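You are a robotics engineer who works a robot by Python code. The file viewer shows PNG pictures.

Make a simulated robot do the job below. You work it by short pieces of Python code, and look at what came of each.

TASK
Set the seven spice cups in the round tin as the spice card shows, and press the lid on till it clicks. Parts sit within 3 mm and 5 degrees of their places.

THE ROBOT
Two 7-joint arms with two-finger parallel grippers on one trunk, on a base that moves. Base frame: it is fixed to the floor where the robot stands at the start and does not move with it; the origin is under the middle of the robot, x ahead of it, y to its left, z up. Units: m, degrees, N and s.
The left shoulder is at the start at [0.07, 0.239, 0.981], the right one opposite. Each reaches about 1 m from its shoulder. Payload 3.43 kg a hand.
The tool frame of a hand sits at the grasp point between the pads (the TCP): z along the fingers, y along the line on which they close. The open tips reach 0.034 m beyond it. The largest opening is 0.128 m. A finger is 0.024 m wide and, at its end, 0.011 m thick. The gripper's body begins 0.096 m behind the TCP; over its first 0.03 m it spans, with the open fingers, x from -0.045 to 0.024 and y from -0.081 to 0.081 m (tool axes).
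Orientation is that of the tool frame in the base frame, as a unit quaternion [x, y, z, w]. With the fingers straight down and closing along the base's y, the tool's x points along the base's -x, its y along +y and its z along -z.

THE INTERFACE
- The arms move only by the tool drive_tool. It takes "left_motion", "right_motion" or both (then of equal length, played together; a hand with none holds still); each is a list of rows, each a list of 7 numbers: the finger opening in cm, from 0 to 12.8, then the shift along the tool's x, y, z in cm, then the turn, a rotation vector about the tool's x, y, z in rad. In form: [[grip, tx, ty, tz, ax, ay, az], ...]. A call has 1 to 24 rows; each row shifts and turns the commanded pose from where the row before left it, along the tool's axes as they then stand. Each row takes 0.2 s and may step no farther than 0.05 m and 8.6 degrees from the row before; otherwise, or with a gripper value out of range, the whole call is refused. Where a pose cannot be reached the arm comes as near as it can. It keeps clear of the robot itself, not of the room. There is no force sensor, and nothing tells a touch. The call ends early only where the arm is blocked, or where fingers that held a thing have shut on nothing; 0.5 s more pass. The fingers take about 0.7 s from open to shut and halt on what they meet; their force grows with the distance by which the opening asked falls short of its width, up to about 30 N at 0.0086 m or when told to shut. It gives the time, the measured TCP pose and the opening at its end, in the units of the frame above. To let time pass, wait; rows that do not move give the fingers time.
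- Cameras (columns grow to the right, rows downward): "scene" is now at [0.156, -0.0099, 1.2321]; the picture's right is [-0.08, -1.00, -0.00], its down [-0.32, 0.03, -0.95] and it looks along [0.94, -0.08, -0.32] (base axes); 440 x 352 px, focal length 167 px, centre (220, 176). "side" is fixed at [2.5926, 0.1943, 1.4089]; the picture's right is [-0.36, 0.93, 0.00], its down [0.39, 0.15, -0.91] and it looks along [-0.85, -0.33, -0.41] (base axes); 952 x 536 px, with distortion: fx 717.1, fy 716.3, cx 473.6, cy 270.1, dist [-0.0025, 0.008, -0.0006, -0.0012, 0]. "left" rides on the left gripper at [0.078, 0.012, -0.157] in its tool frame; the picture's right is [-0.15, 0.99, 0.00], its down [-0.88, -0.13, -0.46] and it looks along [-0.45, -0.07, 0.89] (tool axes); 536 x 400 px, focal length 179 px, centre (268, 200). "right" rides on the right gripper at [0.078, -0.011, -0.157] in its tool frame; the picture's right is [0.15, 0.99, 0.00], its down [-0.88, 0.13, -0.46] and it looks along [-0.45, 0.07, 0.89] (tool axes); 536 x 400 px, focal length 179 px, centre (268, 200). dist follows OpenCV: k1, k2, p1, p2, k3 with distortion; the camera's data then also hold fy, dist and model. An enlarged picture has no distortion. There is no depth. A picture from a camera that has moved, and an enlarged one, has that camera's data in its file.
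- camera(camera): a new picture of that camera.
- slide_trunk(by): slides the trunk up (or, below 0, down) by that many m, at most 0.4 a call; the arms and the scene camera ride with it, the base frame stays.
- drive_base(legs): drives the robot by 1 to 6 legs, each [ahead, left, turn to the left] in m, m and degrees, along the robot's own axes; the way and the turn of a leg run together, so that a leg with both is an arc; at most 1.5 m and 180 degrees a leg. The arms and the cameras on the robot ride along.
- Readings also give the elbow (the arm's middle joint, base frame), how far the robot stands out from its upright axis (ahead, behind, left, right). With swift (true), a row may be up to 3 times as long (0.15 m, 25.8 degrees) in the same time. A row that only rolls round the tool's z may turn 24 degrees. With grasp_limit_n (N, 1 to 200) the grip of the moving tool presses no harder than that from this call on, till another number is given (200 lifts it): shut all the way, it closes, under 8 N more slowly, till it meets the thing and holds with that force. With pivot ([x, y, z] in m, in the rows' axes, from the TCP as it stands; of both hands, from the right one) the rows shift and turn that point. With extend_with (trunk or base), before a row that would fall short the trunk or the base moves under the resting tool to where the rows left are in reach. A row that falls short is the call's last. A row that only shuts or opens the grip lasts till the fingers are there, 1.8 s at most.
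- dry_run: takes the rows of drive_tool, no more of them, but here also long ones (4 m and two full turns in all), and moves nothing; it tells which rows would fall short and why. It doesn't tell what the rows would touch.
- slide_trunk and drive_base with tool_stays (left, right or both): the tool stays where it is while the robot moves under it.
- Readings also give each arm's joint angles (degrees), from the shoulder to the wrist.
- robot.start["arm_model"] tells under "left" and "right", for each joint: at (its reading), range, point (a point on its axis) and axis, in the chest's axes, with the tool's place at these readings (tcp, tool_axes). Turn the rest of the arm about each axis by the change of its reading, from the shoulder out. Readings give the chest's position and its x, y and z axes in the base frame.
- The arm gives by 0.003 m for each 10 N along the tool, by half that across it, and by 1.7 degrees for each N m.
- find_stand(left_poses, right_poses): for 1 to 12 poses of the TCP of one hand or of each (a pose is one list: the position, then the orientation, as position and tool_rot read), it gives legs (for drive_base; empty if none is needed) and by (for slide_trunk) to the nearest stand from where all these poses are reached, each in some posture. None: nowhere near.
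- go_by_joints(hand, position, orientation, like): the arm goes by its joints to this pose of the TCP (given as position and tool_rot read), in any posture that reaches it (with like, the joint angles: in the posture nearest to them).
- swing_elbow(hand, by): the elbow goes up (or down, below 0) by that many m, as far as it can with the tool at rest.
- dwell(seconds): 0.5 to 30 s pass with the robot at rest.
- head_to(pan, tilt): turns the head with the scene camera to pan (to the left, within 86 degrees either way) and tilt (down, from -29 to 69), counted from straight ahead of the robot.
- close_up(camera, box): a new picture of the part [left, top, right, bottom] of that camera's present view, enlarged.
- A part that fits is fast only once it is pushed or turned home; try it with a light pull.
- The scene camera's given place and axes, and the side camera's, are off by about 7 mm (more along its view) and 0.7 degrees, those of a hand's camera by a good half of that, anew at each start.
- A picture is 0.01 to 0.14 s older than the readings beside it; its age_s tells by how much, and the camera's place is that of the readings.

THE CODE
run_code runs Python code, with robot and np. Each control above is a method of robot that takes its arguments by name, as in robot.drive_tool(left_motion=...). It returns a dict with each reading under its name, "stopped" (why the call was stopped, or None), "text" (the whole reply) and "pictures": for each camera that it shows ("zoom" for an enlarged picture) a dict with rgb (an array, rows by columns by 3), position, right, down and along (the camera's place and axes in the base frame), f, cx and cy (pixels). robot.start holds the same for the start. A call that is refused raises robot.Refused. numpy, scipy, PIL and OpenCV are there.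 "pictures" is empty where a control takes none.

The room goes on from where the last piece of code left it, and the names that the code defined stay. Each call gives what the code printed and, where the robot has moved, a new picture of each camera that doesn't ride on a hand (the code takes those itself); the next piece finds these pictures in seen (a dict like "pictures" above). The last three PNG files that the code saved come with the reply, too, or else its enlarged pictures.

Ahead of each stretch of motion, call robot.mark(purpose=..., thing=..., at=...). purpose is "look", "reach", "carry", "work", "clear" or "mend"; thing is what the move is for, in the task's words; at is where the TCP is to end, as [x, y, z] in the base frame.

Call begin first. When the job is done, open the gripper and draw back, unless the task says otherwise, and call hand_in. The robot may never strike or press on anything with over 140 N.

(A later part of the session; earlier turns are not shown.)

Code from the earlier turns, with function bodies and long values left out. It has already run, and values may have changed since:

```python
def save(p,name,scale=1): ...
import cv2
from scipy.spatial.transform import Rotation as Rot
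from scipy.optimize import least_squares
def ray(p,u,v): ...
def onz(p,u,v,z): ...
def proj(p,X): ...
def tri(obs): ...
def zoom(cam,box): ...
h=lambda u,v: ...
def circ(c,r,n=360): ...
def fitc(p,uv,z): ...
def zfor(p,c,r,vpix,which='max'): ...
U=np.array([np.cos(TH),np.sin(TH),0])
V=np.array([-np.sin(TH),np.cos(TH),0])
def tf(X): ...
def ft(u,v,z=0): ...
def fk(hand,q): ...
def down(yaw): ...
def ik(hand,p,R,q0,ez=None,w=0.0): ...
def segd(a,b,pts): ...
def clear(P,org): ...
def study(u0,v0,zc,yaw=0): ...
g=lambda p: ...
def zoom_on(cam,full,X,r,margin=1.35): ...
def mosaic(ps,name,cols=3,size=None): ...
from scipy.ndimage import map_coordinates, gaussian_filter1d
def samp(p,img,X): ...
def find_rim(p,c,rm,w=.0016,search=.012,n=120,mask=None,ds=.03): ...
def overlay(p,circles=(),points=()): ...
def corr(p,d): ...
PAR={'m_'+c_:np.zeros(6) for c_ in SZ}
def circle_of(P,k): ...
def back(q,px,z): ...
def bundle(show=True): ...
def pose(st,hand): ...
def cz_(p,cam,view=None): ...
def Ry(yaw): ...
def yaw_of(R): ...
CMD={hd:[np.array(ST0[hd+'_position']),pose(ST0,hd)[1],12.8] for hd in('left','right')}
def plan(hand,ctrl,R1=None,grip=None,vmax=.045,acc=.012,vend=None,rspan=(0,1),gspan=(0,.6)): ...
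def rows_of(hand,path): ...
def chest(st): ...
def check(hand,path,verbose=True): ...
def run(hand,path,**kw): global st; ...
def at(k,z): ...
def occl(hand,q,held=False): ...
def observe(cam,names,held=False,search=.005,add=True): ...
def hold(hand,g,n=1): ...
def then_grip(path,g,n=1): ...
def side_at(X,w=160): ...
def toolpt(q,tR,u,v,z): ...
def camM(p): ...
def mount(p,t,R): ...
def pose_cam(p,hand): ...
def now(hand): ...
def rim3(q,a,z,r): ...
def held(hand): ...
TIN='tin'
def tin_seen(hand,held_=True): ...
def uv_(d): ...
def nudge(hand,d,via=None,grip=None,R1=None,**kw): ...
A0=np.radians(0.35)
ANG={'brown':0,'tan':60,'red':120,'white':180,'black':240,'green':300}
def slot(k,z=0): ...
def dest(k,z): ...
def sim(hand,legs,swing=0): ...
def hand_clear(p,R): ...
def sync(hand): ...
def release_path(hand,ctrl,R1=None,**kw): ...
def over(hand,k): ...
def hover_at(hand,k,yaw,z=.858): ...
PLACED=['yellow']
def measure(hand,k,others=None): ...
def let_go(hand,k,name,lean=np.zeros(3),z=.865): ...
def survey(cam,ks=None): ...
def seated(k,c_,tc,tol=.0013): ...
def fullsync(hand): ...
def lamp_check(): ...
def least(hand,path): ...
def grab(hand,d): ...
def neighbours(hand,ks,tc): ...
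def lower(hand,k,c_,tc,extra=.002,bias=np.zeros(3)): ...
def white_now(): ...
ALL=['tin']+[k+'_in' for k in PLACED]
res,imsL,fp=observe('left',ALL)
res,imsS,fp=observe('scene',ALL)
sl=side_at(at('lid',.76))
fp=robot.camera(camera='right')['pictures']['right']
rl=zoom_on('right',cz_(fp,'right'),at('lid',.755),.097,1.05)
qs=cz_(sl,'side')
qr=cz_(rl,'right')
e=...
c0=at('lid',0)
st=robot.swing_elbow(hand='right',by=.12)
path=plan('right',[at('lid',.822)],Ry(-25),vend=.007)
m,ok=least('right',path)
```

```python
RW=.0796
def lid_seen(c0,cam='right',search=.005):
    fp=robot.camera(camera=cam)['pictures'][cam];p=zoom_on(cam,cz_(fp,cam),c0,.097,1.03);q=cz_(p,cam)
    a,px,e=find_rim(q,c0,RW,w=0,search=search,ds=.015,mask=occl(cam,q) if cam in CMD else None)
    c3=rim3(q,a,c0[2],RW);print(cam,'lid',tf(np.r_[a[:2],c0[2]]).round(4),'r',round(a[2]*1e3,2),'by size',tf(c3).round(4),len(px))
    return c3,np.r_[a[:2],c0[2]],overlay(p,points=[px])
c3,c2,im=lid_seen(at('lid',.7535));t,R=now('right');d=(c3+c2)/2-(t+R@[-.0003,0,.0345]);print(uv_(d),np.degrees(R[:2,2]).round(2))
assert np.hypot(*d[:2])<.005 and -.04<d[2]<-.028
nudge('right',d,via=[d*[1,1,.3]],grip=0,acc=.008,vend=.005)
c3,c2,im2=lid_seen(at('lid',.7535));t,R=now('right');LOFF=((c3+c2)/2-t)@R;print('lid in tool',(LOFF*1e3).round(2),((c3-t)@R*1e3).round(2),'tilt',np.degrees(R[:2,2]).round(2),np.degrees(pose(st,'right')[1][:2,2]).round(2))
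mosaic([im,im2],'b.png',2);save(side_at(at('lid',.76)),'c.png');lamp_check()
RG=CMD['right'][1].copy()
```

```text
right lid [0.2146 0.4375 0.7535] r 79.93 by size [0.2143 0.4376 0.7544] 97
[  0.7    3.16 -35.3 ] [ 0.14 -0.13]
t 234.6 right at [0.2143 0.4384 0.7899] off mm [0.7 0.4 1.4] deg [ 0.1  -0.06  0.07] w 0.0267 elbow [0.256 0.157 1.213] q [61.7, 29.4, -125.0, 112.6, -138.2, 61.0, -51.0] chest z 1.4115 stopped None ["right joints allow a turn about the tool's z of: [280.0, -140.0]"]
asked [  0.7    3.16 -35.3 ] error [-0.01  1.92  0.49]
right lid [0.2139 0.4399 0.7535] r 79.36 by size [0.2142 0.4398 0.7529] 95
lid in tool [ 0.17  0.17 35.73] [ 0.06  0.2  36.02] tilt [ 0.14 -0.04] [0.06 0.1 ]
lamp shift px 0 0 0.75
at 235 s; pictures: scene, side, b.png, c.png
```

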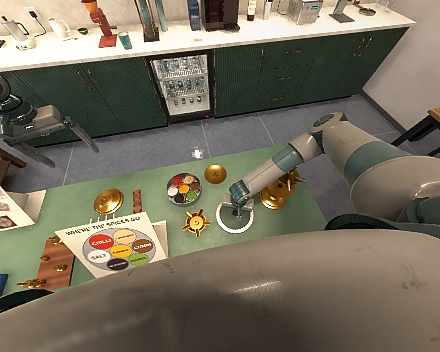

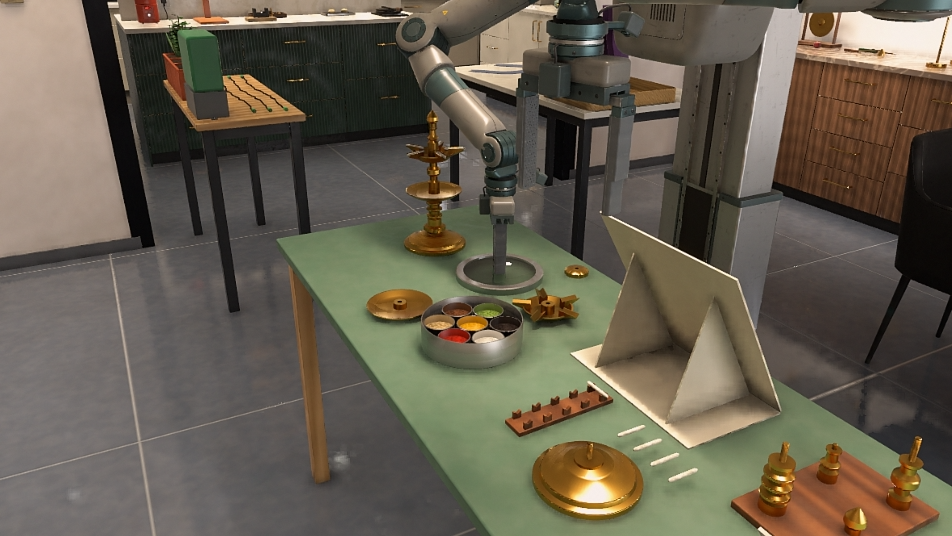

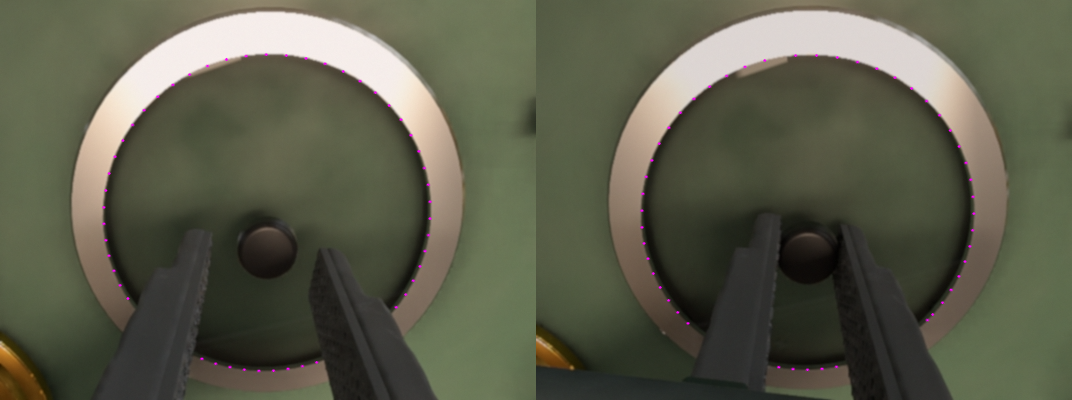

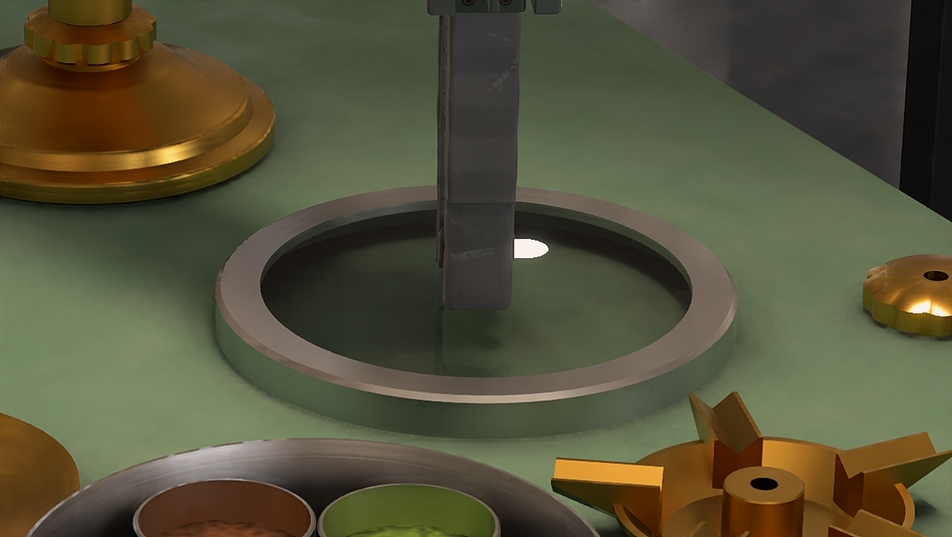

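```python
sync('right');p0=CMD['right'][0];tg=at('tin',.852)-Ry(-25)@[LOFF[0],LOFF[1],0]
path=plan('right',[np.r_[p0[:2],.83],np.r_[p0[:2]*.9+tg[:2]*.1,.885],np.r_[tg[:2],.885],tg],Ry(-25),acc=.009,vend=.006)
print([tf(p).round(3).tolist() for p,_,_ in path]);m,ok=least('right',path);assert ok
robot.mark(purpose='carry',thing='lid',at=at('tin',.832).tolist())
run('right',path)
def lid_vs_tin():
    t,R=now('right');c3,c2,im=lid_seen(t+R@LOFF);print('lid in tool',((c3-t)@R*1e3).round(2),'tilt',np.degrees(R[:2,2]).round(2),np.degrees(pose(st,'right')[1][:2,2]).round(2))
    s3,s2_,im2=lid_seen(c3,'side')
    sv=side_at(at('tin',.78));save(sv,'c.png',1.5);mosaic([im,im2],'b.png',2);return c3,sv
c3,sv=lid_vs_tin()
res,ims,fp=observe('right',['yellow_in','green_in','black_in'],add=False);mosaic(ims,'a.png')
print('tin',tf(at('tin',.7896)).round(4))
```

```text
[[0.214, 0.439, 0.795], [0.215, 0.44, 0.809], [0.217, 0.443, 0.83], [0.224, 0.451, 0.858], [0.245, 0.477, 0.876], [0.27, 0.508, 0.882], [0.295, 0.539, 0.884], [0.321, 0.571, 0.885], [0.344, 0.599, 0.884], [0.363, 0.623, 0.882], [0.379, 0.642, 0.877], [0.391, 0.657, 0.871], [0.398, 0.667, 0.864], [0.401, 0.67, 0.856], [0.402, 0.671, 0.852]]
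15 rows [0.085 0.105 0.04  0.172] end elbow [0.32 0.38 1.24] [  68.   -1. -111.   73. -106.   64.  -75.] every row is in reach
t 238.1 right at [0.4036 0.6682 0.8515] off mm [-0.2 -3.1 -0.5] deg [-0.13 -0.19  0.17] w 0.0267 elbow [0.321 0.374 1.246] q [68.9, -0.1, -112.1, 74.4, -106.9, 64.0, -72.9] chest z 1.4112 stopped None ["right joints allow a turn about the tool's z of: [280.0, -100.0]"]
right lid [0.4011 0.6703 0.8162] r 78.28 by size [0.4024 0.67   0.813 ] 58
lid in tool [ 0.1  -0.1  38.89] tilt [ 0.3  -0.16] [ 0.19 -0.13]
side lid [0.4002 0.6652 0.813 ] r 79.55 by size [0.3999 0.6646 0.8127] 70
right yellow_in seen-model mm [ 0.22  1.02 -0.16] 67 0.08
right green_in seen-model mm [ 0.22  0.94 -0.05] 99 0.1
right black_in seen-model mm [ 0.37  1.01 -0.09] 92 0.1
tin [0.4016 0.6708 0.7896]
at 238 s; pictures: scene, side, c.png, b.png, a.png
```

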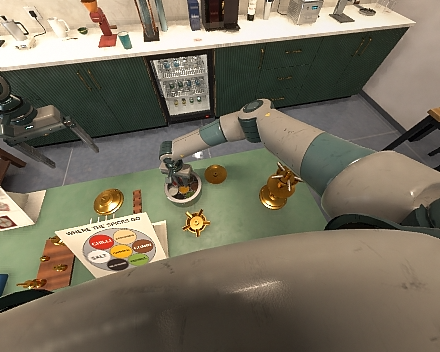

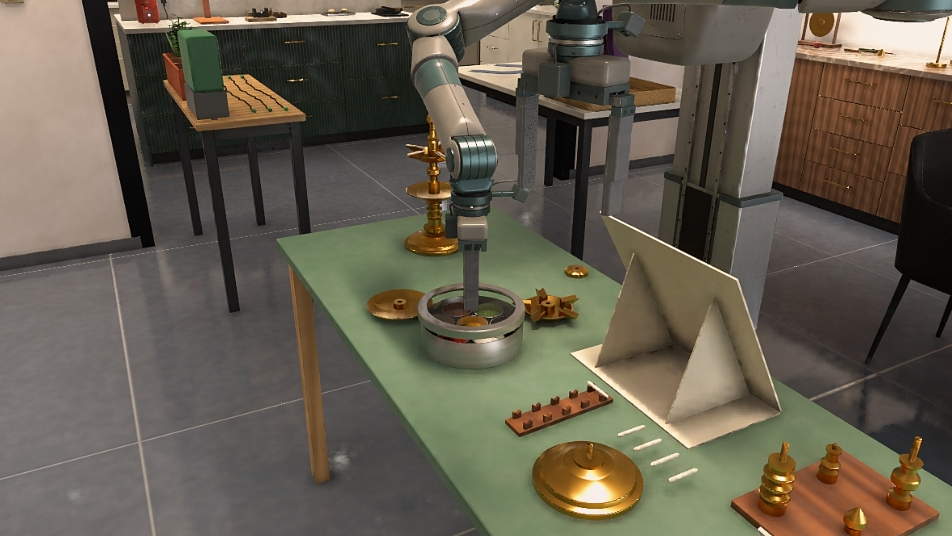

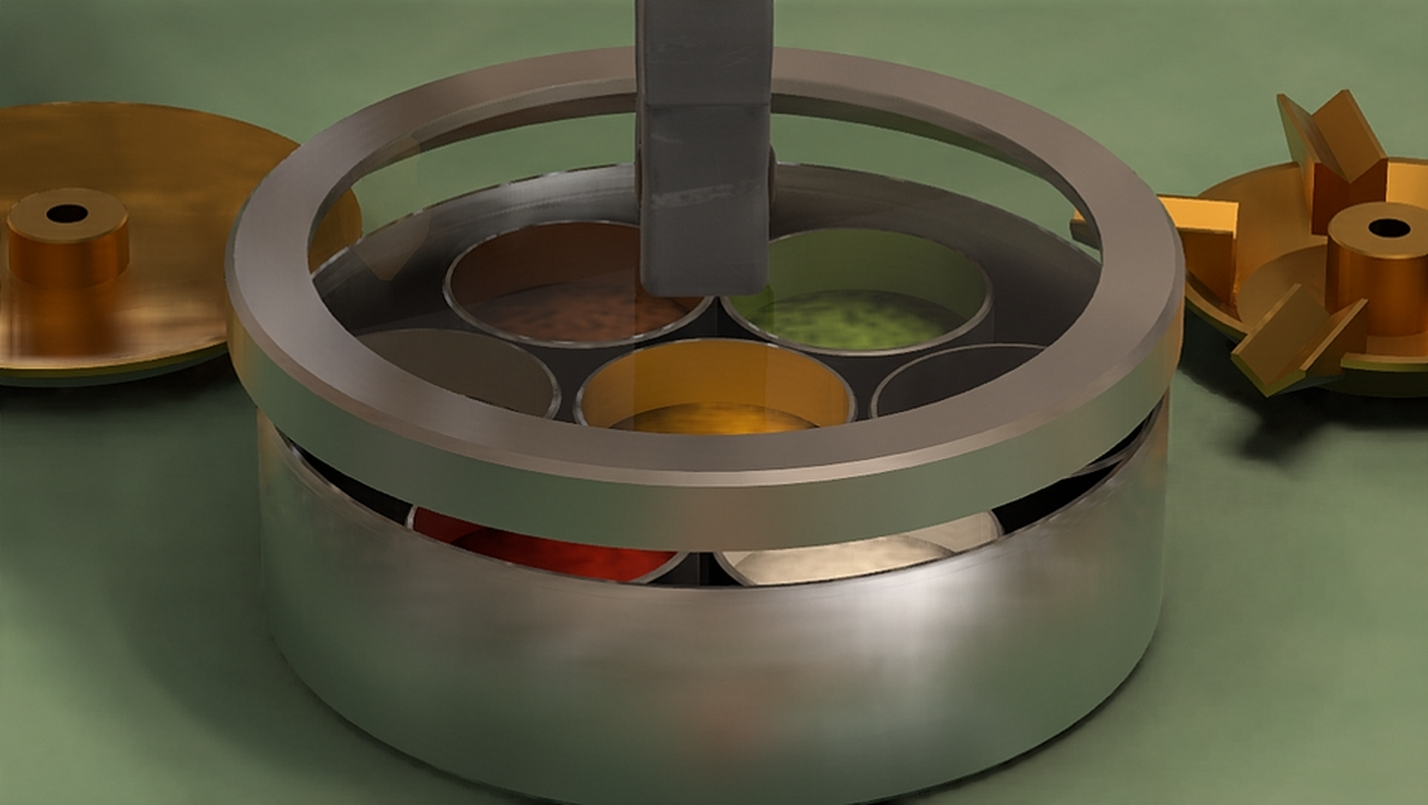

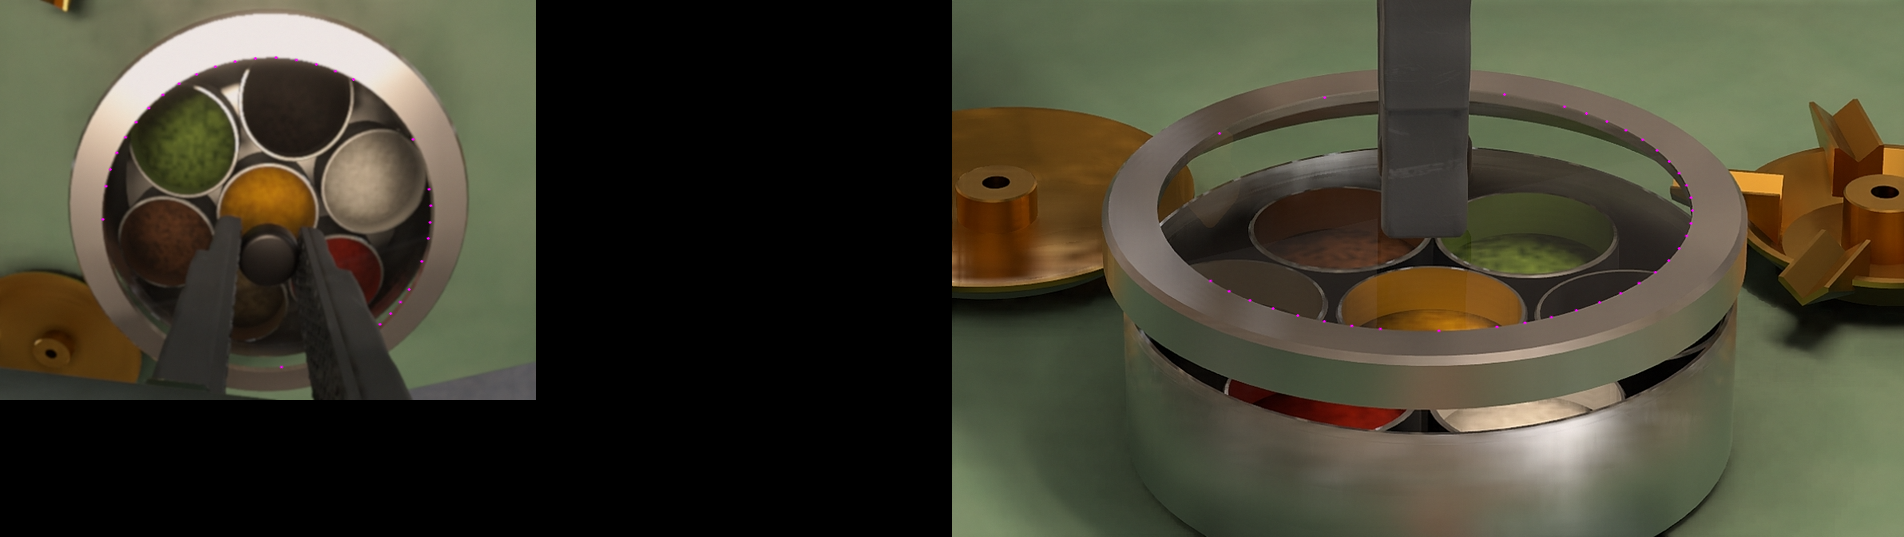

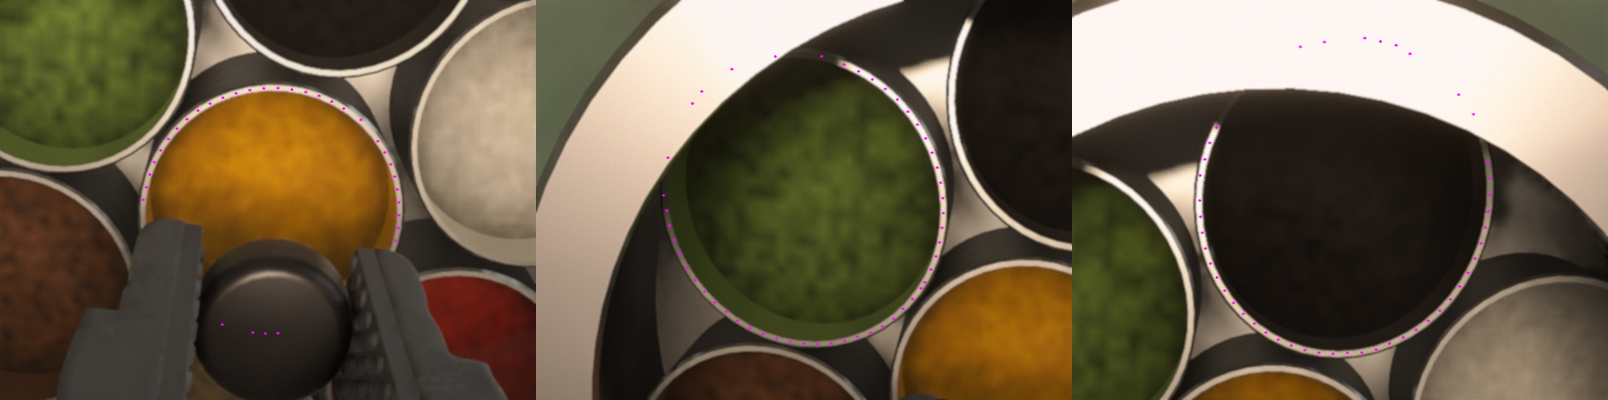

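```python
def ring_pts(x,r,dz,t):
    Rl=Rot.from_rotvec([x[3]*1e-3,x[4]*1e-3,0]).as_matrix()
    return x[:3]*1e-3+np.stack([r*np.cos(t),r*np.sin(t),dz+0*t],1)@Rl.T
def edge_hits(q,x,r,dz,t,win,mask=None):
    img=cv2.GaussianBlur(np.sqrt(q['rgb'].astype(np.float32))*16,(0,0),.8)
    X=ring_pts(x,r,dz,t);uv=proj(q,X);tg_=proj(q,ring_pts(x,r,dz,t+.001))-uv;n=np.stack([tg_[:,1],-tg_[:,0]],1);n/=np.linalg.norm(n,axis=1)[:,None]
    s=np.arange(-win-2,win+2.01,.25);P=uv[:,None]+n[:,None]*s[None,:,None]-.5
    v=np.stack([map_coordinates(img[...,c],[P[...,1],P[...,0]],order=1,mode='nearest') for c in range(3)],-1)
    gm=np.linalg.norm(gaussian_filter1d(v,2,axis=1,order=1),axis=-1);gm[:,np.abs(s)>win]=0;j=gm.argmax(1)
    ok=(gm.max(1)>.8)&(np.abs(s[j])<win-.2)
    if mask is not None: ok&=mask(X)
    return t[ok],(uv+n*s[j][:,None])[ok],n[ok]
def fit_lid(c0,views,wins=(12,6,3,2)):
    x=np.r_[np.array(c0)*1e3,0,0]
    for win in wins:
        Hs=[(q,r,dz,*edge_hits(q,x,r,dz,t,max(win*k,2),m)) for q,r,dz,t,m,k in views]
        f=lambda x:np.concatenate([((proj(q,ring_pts(x,r,dz,t))-uv)*n).sum(1) for q,r,dz,t,uv,n in Hs])
        s=least_squares(f,x,loss='cauchy',f_scale=max(.5,win/6));x=s.x
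    nrm=Rot.from_rotvec([x[3]*1e-3,x[4]*1e-3,0]).apply([0,0,1])
    print('lid - tin',uv_(x[:3]*1e-3-circle_of(PAR,TIN)[0]),'normal leans (u,v) deg',np.degrees([nrm@U,nrm@V]).round(2),'n',len(s.fun),'med px',np.median(np.abs(s.fun)).round(2))
    return x,Hs
def lid_views(c0):
    qs=cz_(side_at(at('tin',.78)),'side');az=np.arctan2(*(qs['position']-c0)[[1,0]]);A=lambda a,b,n:az+np.radians(np.linspace(a,b,n))
    vs=[(qs,RW,0,A(-85,85,60),None,1),(qs,.0961,-.0158,A(-75,75,50),None,1),(qs,.0942,0,np.r_[A(125,165,15),A(195,235,15)],None,1),(qs,RW,0,np.r_[A(88,110,8),A(-110,-88,8)],None,1)]
    res,_,fp=observe('right',['yellow_in','green_in','black_in'],add=False);sh=np.median([res[k][:2]-PAR[k]*1e-3 for k in res],0)
    qr=cz_(zoom_on('right',cz_(fp,'right'),c0,.097,1.03),'right');m=occl('right',qr);qr['position']=qr['position']-np.r_[sh,0]
    vr=[(qr,RW,0,A(0,358,150),m,.4)]
    return vs,vr
t,R=now('right');c0=t+R@LOFF;vs,vr=lid_views(c0)
fit_lid(c0,vs);fit_lid(c0,vr);x,Hs=fit_lid(c0,vs+vr)
print('check on the table');ql=cz_(sl,'side');fit_lid(at('lid',.7535),[(ql,*v[1:]) for v in vs]);print(uv_(at('lid',.7535)-circle_of(PAR,TIN)[0]))
mosaic([overlay(vs[0][0],points=[h_[4] for h_ in Hs[:4]]),overlay(vr[0][0],points=[Hs[4][4]])],'a.png',2)
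```

```text
right yellow_in seen-model mm [ 0.21  1.06 -0.19] 71 0.09
right green_in seen-model mm [ 0.22  0.94 -0.05] 100 0.11
right black_in seen-model mm [ 0.35  1.05 -0.07] 93 0.12
lid - tin [ 2.28  0.55 27.2 ] normal leans (u,v) deg [-0.26 -0.01] n 155 med px 0.24
lid - tin [ 1.41 -1.31 26.15] normal leans (u,v) deg [-0.85  0.21] n 108 med px 0.05
lid - tin [ 1.44 -1.24 26.18] normal leans (u,v) deg [-0.25  0.08] n 260 med px 0.26
check on the table
lid - tin [-185.42 -229.46  -34.5 ] normal leans (u,v) deg [0.04 0.08] n 142 med px 0.24
[-187.17 -232.83  -36.09]
at 238 s; pictures: a.png
```

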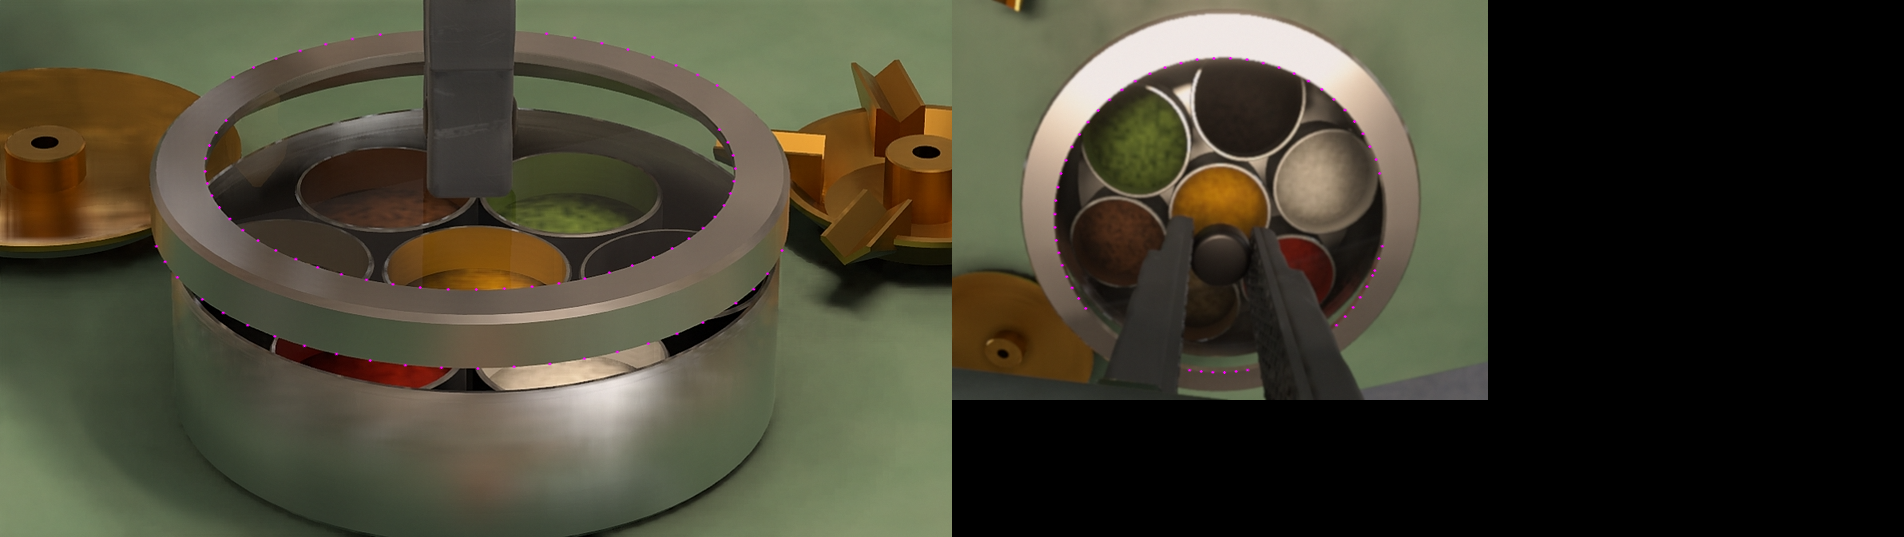

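```python
TC=circle_of(PAR,TIN)[0]
def lid_now():
    t,R=now('right');c0=t+R@LOFF;vs,vr=lid_views(c0);x,Hs=fit_lid(c0,vs+vr);save(vs[0][0],'c.png',1.5);print('tcp',tf(t).round(4),'lid below tcp',round(t[2]*1e3-x[2],1));return x
d=TC+[0,0,.0175]-x[:3]*1e-3;d[:2]*=.85
R1=Rot.from_rotvec([-x[3]*1e-3,-x[4]*1e-3,0]).as_matrix()@CMD['right'][1]
d=d-(R1@LOFF-CMD['right'][1]@LOFF)
nudge('right',d,via=[d*[1,1,.3]],R1=R1,acc=.004)
x=lid_now()
```

```text
t 239.8 right at [0.401  0.6691 0.8437] off mm [-1.4 -1.3  0.5] deg [ 0.09 -0.07  0.07] w 0.0267 elbow [0.32  0.379 1.24 ] q [67.8, -0.7, -112.2, 72.6, -106.6, 63.5, -74.1] chest z 1.4112 stopped None ["right joints allow a turn about the tool's z of: [280.0, -100.0]"]
asked [-1.07  1.   -8.68] error [-0.73 -0.85 -1.76]
right yellow_in seen-model mm [-1.23  0.53 -0.31] 62 0.06
right green_in seen-model mm [-1.06  0.32 -0.1 ] 97 0.09
right black_in seen-model mm [-0.96  0.34 -0.12] 99 0.11
lid - tin [-0.39  0.31 16.02] normal leans (u,v) deg [0.34 0.02] n 258 med px 0.26
tcp [0.4005 0.6702 0.8415] lid below tcp 35.9
at 240 s; pictures: scene, side, c.png
```

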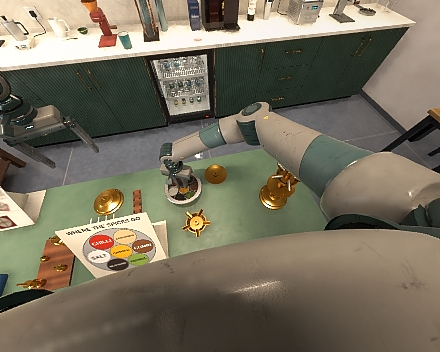

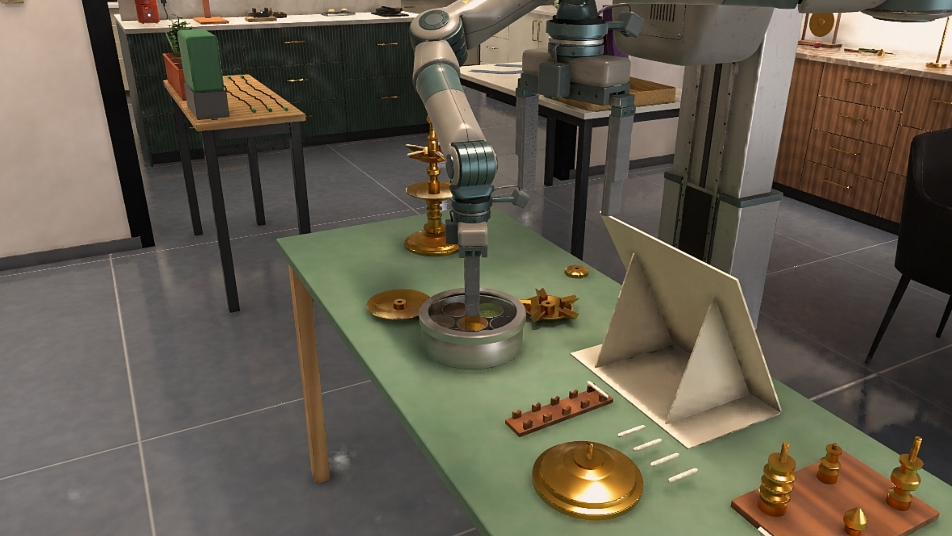

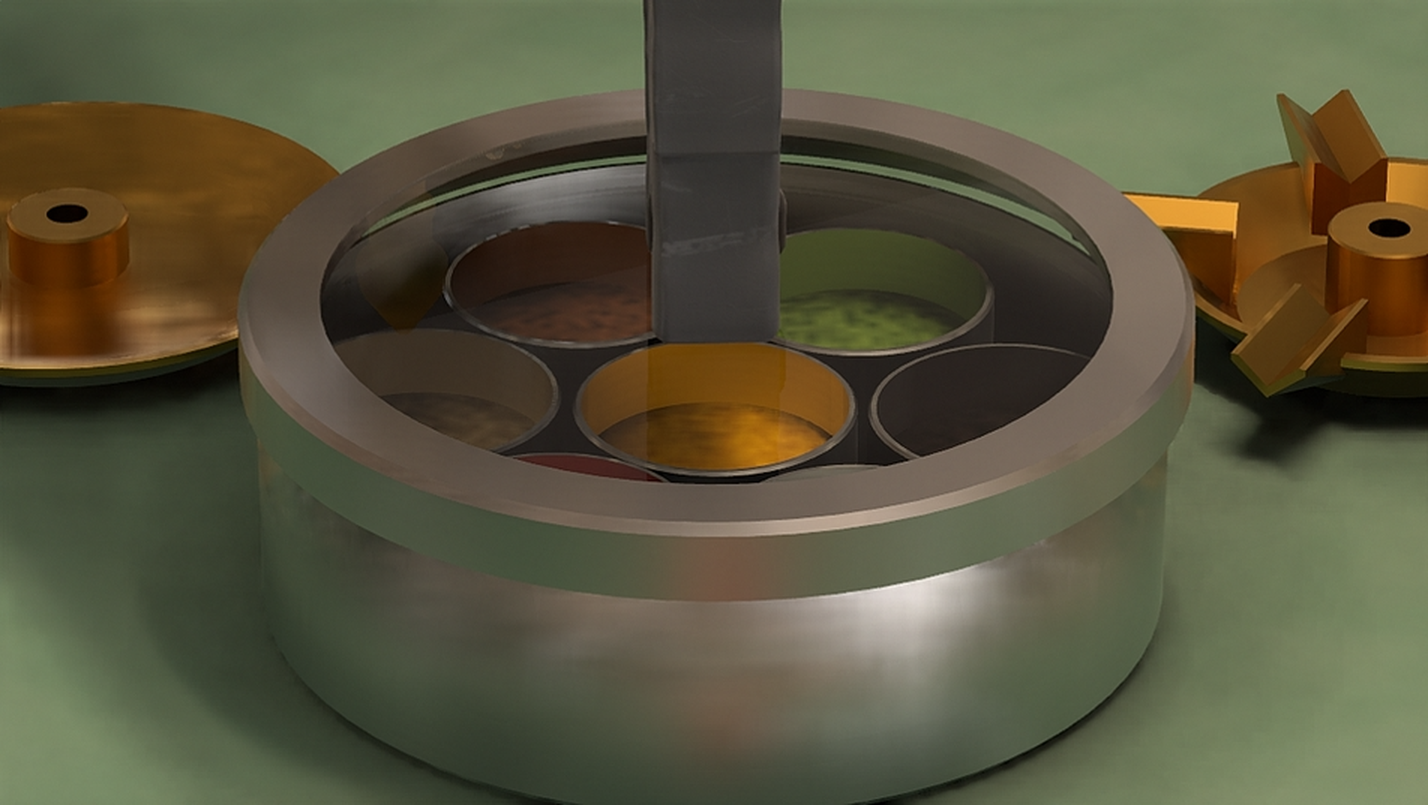

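```python
robot.mark(purpose='work',thing='lid',at=at('tin',.829).tolist())
R1=Rot.from_rotvec([-x[3]*.5e-3,-x[4]*.5e-3,0]).as_matrix()@CMD['right'][1]
d=np.array([0,0,-.022])+.0002*U-.0002*V-(R1@LOFF-CMD['right'][1]@LOFF)
nudge('right',d,R1=R1,acc=.003,vmax=.004)
x=lid_now()
```

```text
t 241.5 right at [0.4022 0.6706 0.8298] off mm [ 1.7 -0.7 10.3] deg [0.04 0.03 0.07] w 0.0267 elbow [0.315 0.384 1.228] q [66.5, -1.5, -112.5, 69.9, -106.7, 62.7, -75.4] chest z 1.4119 stopped None ["right joints allow a turn about the tool's z of: [280.0, -90.0]"]
asked [  0.09  -0.21 -22.  ] error [ 0.35 -0.04 11.1 ]
right yellow_in seen-model mm [-0.97 -0.04 -0.07] 62 0.08
right green_in seen-model mm [-1.18 -0.06  0.07] 99 0.09
right black_in seen-model mm [-0.83  0.2   0.05] 100 0.11
lid - tin [-0.07 -0.01  3.93] normal leans (u,v) deg [0.08 0.17] n 245 med px 0.27
tcp [0.4009 0.67   0.8306] lid below tcp 37.0
at 242 s; pictures: scene, side, c.png
```

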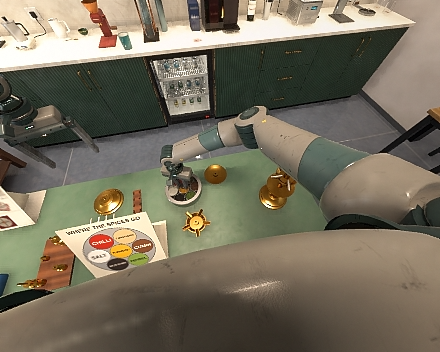

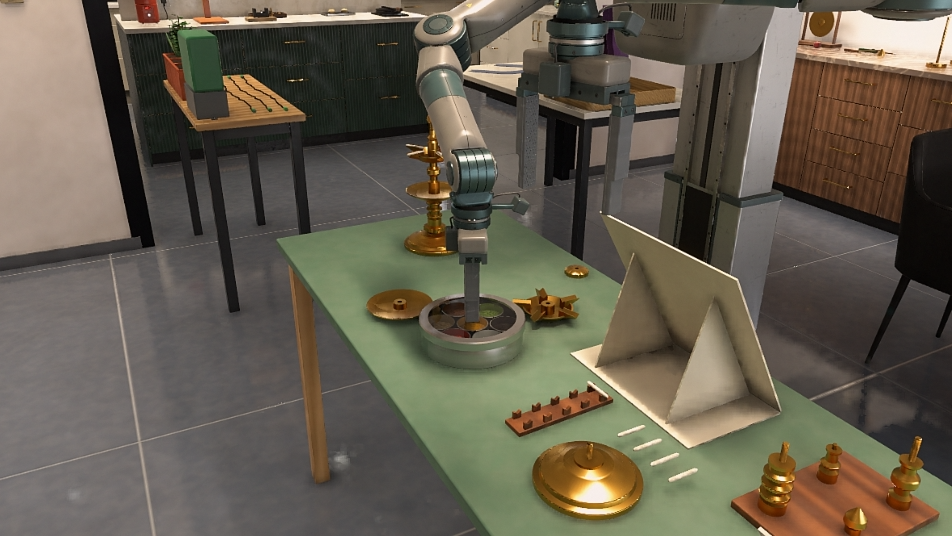

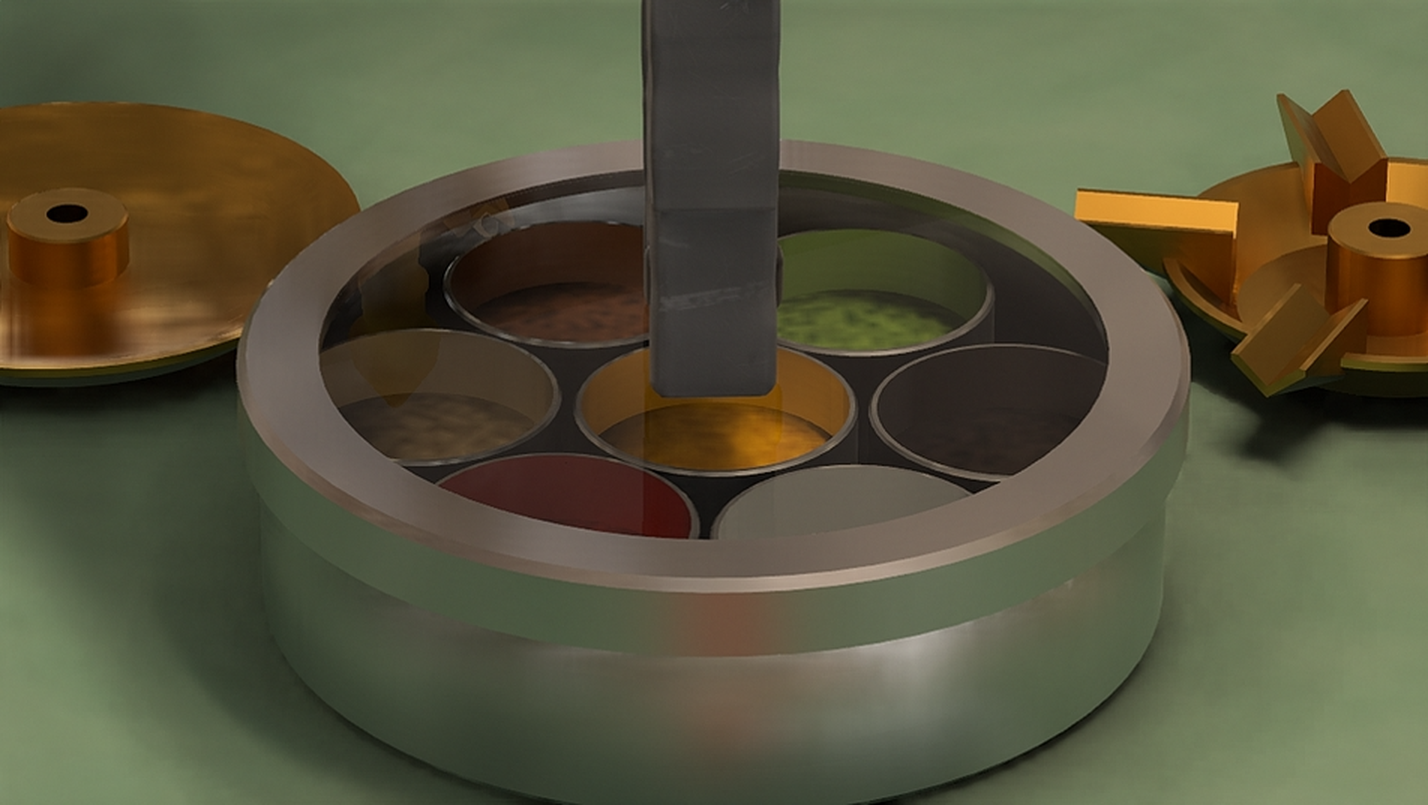

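```python
home=side_at(at('tin',.78))
def rise():
    n=side_at(at('tin',.78));out={}
    for nm,(x0,y0,x1,y1) in {'lid':(520,372,640,402),'lid far':(560,95,680,135),'cups':(545,222,640,245),'tin foot':(640,470,740,530)}.items():
        T=cv2.resize(g(home)[y0:y1,x0:x1],None,fx=4,fy=4,interpolation=cv2.INTER_CUBIC);ya=max(y0-30,0)
        I=cv2.resize(g(n)[ya:y1+6,x0-6:x1+6],None,fx=4,fy=4,interpolation=cv2.INTER_CUBIC)
        _,mx,_,loc=cv2.minMaxLoc(cv2.matchTemplate(I,T,cv2.TM_CCOEFF_NORMED));out[nm]=round(-(loc[1]/4+ya-y0)/2.95,2);print(nm,'up mm',out[nm],'side px',loc[0]/4-6,round(mx,2))
    save(n,'c.png',1.5);return out
robot.mark(purpose='work',thing='lid',at=at('tin',.832).tolist())
nudge('right',np.array([0,0,.005]),acc=.003,vmax=.003);o=rise()
```

```text
t 242.4 right at [0.4023 0.6706 0.8298] off mm [ 1.5 -0.4 -5.8] deg [0.04 0.03 0.07] w 0.0267 elbow [0.316 0.383 1.234] q [66.6, -1.3, -112.5, 70.3, -106.8, 62.7, -75.1] chest z 1.4116 stopped None ["right joints allow a turn about the tool's z of: [280.0, -90.0]"]
asked [0. 0. 5.] error [ 0.01 -0.01 -4.99]
lid up mm -0.0 side px 0.25 1.0
lid far up mm -0.0 side px 0.0 1.0
cups up mm -0.0 side px 0.0 1.0
tin foot up mm -0.0 side px 0.0 1.0
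at 242 s; pictures: scene, side, c.png
```

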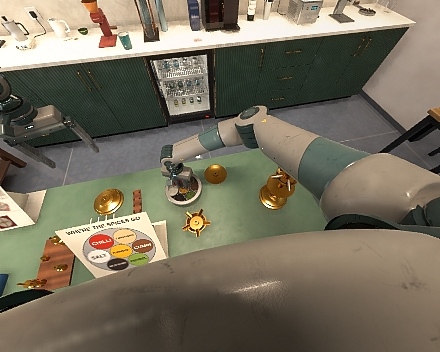

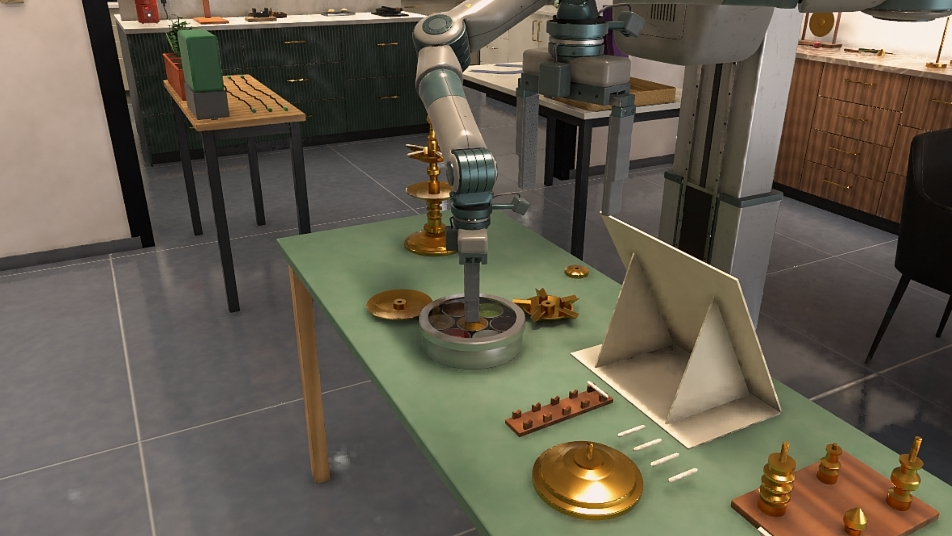

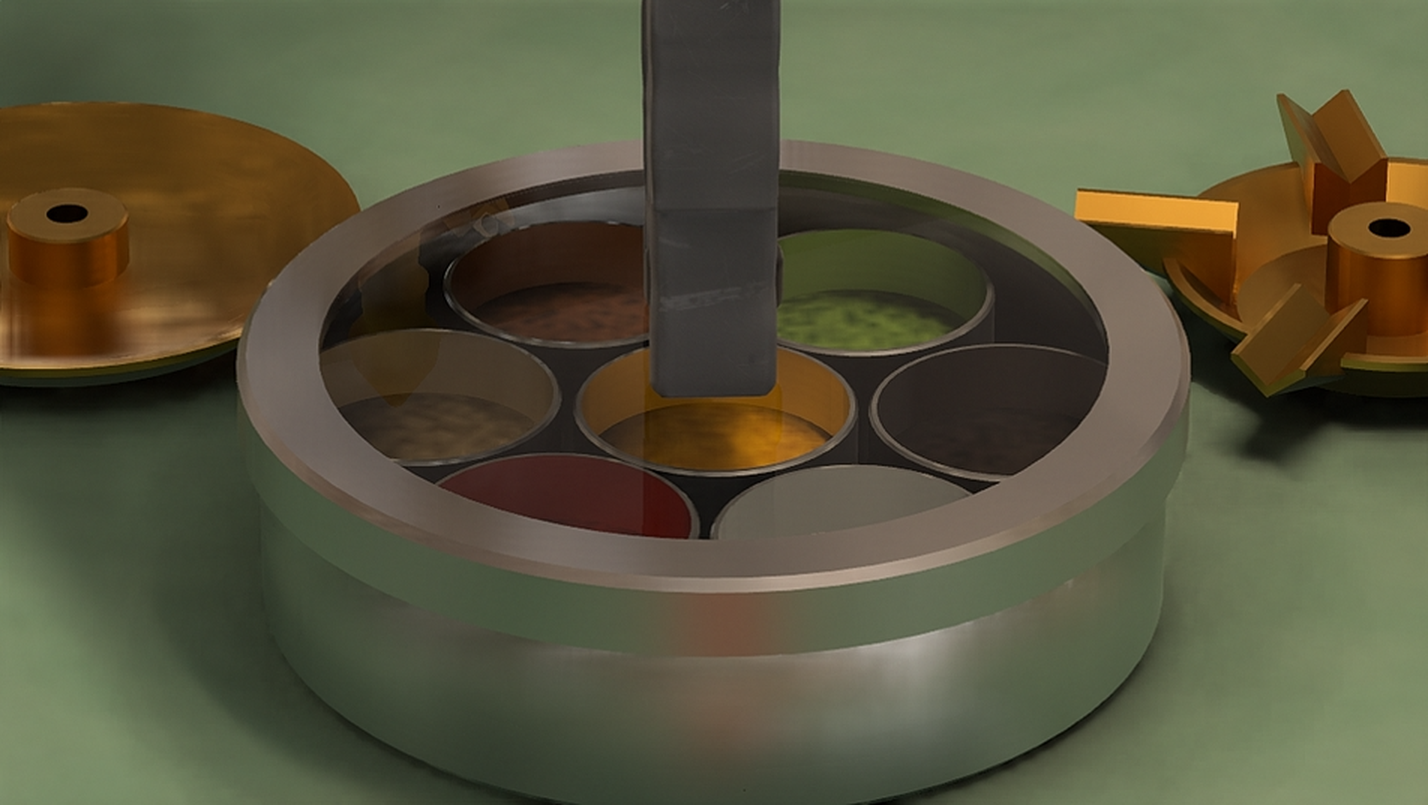

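```python
up=.005
for step in(.009,.003):
    nudge('right',np.array([0,0,step]),acc=.003,vmax=.003);up+=step;o=rise()
    if o['lid']>.7: break
print(up)
```

```text
t 243.7 right at [0.4001 0.6703 0.8326] off mm [-0.4  0.8 -7. ] deg [0.1  0.13 0.07] w 0.0267 elbow [0.317 0.381 1.232] q [66.9, -1.0, -112.5, 71.3, -107.0, 62.8, -74.6] chest z 1.4112 stopped None ["right joints allow a turn about the tool's z of: [280.0, -100.0]"]
asked [0. 0. 9.] error [-0.96  0.57 -8.08]
lid up mm 2.12 side px 4.0 1.0
lid far up mm 1.86 side px 4.0 1.0
cups up mm 1.95 side px 3.25 0.99
tin foot up mm 1.69 side px 3.0 0.95
0.013999999999999999
at 244 s; pictures: scene, side, c.png
```

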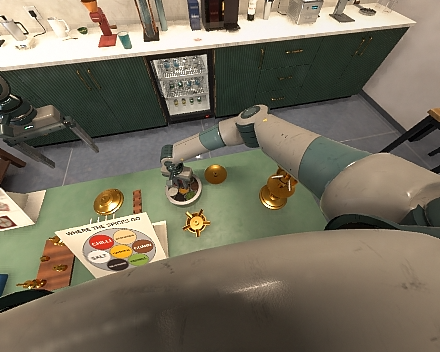

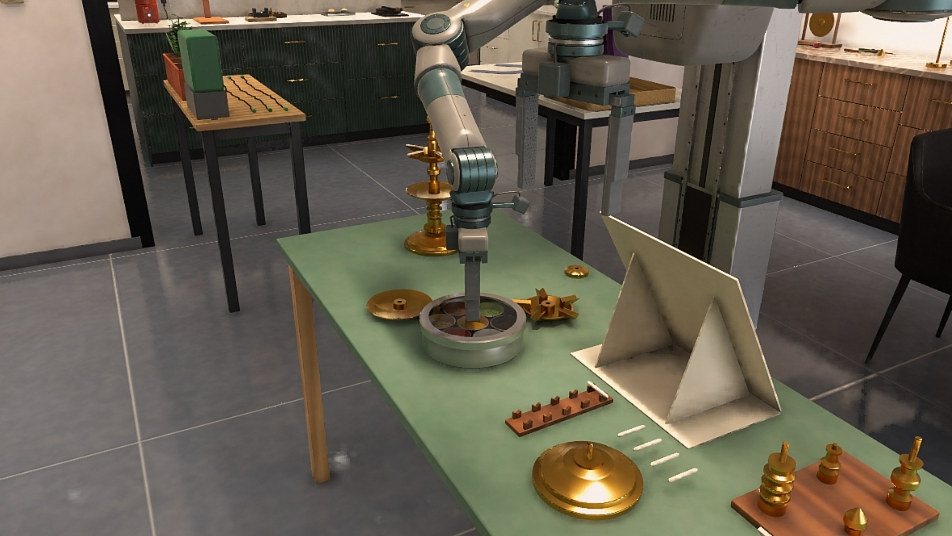

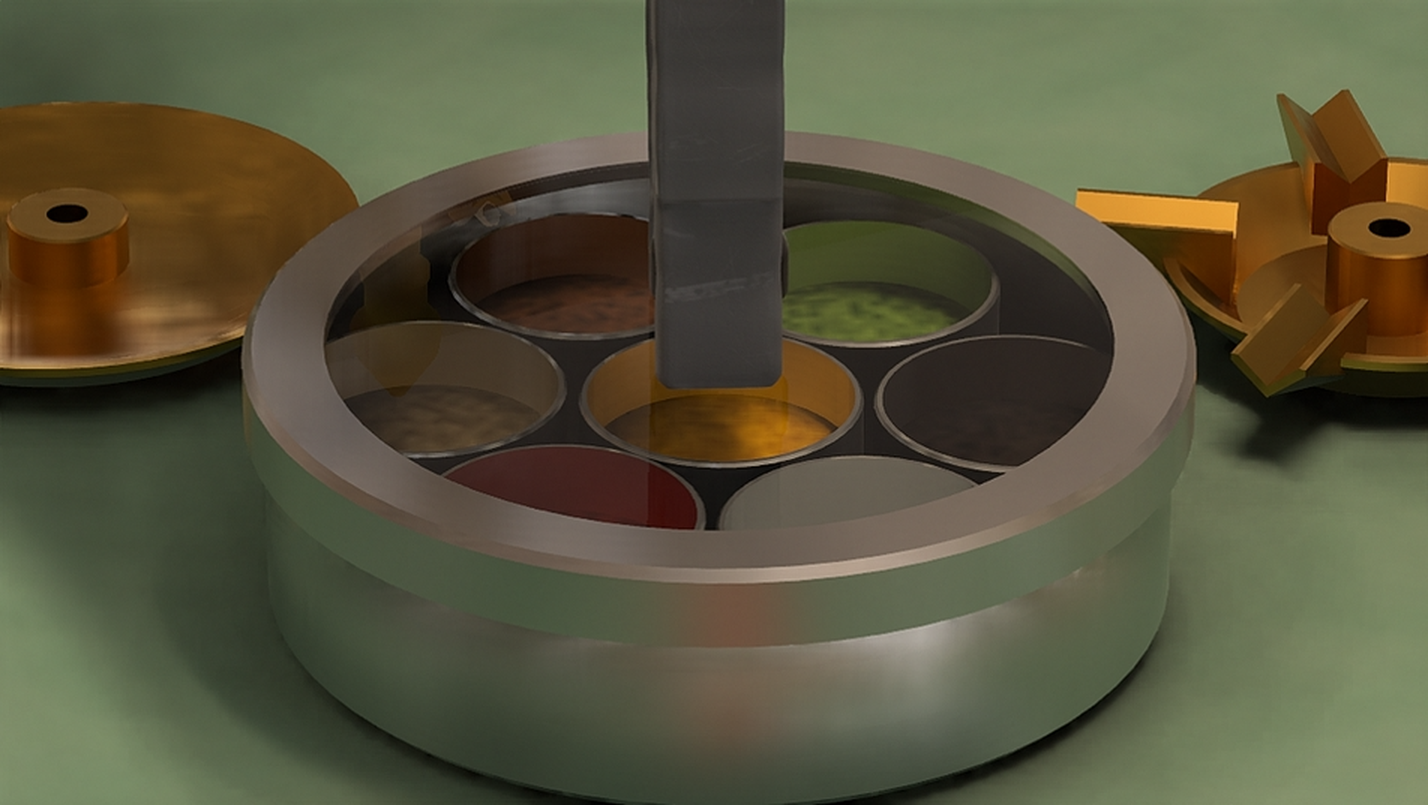

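```python
nudge('right',np.array([0,0,-.005]),acc=.002,vmax=.003);o=rise()
assert o['tin foot']<.6
sync('right');p0=CMD['right'][0];e=ft(.37,.58,1.06)
robot.mark(purpose='clear',thing='lid',at=e.tolist())
first=hold('right',5.0);CMD['right'][2]=5.0
path=first+plan('right',[np.r_[p0[:2],.9],np.r_[p0[:2],.96],e],Ry(-25),grip=12.8,gspan=(.15,.9))
m,ok=least('right',path);assert ok and m.min()>.05
run('right',path)
o=rise();lamp_check()
res,ims,fp=observe('right',[k+'_in' for k in PLACED],add=False)
c0=TC+[0,0,.004];vs,vr=lid_views(c0);xs,_=fit_lid(c0,vs)
zr=zoom_on('right',cz_(fp,'right'),c0,.097,1.03);qr=cz_(zr,'right');a,px,e_=find_rim(qr,c0,RW,w=0,search=.005,ds=.012,mask=occl('right',qr));print(a,len(px))
for k in PLACED: print(k,uv_(np.r_[res[k+'_in'][:2]-a[:2],0]-(slot(k) if k in ANG else 0)))
save(zr,'a.png',2);save(zoom('scene',[50,140,320,290]),'b.png',2.5)
```

```text
t 244.7 right at [0.4018 0.6705 0.8306] off mm [ 1.3 -1.3  4.1] deg [0.1  0.13 0.01] w 0.0267 elbow [0.316 0.382 1.233] q [66.7, -1.2, -112.5, 70.6, -106.8, 62.7, -75.0] chest z 1.4099 stopped None ["right joints allow a turn about the tool's z of: [280.0, -100.0]"]
asked [ 0.  0. -5.] error [ 0.96 -0.82  3.93]
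lid up mm -0.0 side px 1.5 1.0
lid far up mm -0.0 side px 2.25 1.0
cups up mm -0.0 side px 1.5 0.99
tin foot up mm -0.0 side px 1.75 0.99
11 rows [0.281 0.106 0.173 0.165] end elbow [0.35 0.25 1.38] [  87.   17. -105.  108.  -97.   76.  -63.] every row is in reach
t 247.7 right at [0.3678 0.5778 1.0601] off mm [-3.1 -0.2  0.1] deg [-0.06 -0.1   0.17] w 0.1281 elbow [0.347 0.247 1.389] q [87.8, 16.7, -105.4, 108.9, -97.8, 75.5, -62.2] chest z 1.411 stopped None ["right joints allow a turn about the tool's z of: [250.0, -110.0]"]
lid up mm -0.0 side px 1.25 0.99
lid far up mm -0.0 side px 2.0 1.0
cups up mm -0.0 side px 1.5 0.99
tin foot up mm -0.0 side px 1.75 0.99
lamp shift px 0 0 0.98
right yellow_in seen-model mm [1.06 0.46 0.  ] 119 0.07
right black_in seen-model mm [ 1.02  0.65 -0.08] 100 0.09
right green_in seen-model mm [ 1.    0.41 -0.13] 97 0.11
right brown_in seen-model mm [ 0.92  0.3  -0.06] 91 0.1
right tan_in seen-model mm [1.08 0.07 0.02] 90 0.1
right red_in seen-model mm [ 1.05  0.45 -0.01] 109 0.08
right white_in seen-model mm [ 0.77  0.57 -0.11] 90 0.11
right yellow_in seen-model mm [1.06 0.47 0.  ] 119 0.07
right green_in seen-model mm [ 0.94  0.45 -0.08] 95 0.12
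right black_in seen-model mm [ 1.02  0.64 -0.09] 95 0.09
lid - tin [0.54 2.22 5.16] normal leans (u,v) deg [0.04 0.07] n 144 med px 0.24
[ 1.5183603  -0.22534822  0.07964734] 102
yellow [-0.33  0.28  0.  ]
black [-0.98  0.07  0.  ]
green [ 1.56 -1.13  0.  ]
brown [-0.   -1.04  0.  ]
tan [-0.34 -1.24  0.  ]
red [-0.93 -1.1   0.  ]
white [-0.52  0.71  0.  ]
at 248 s; pictures: scene, side, c.png, a.png, b.png
```

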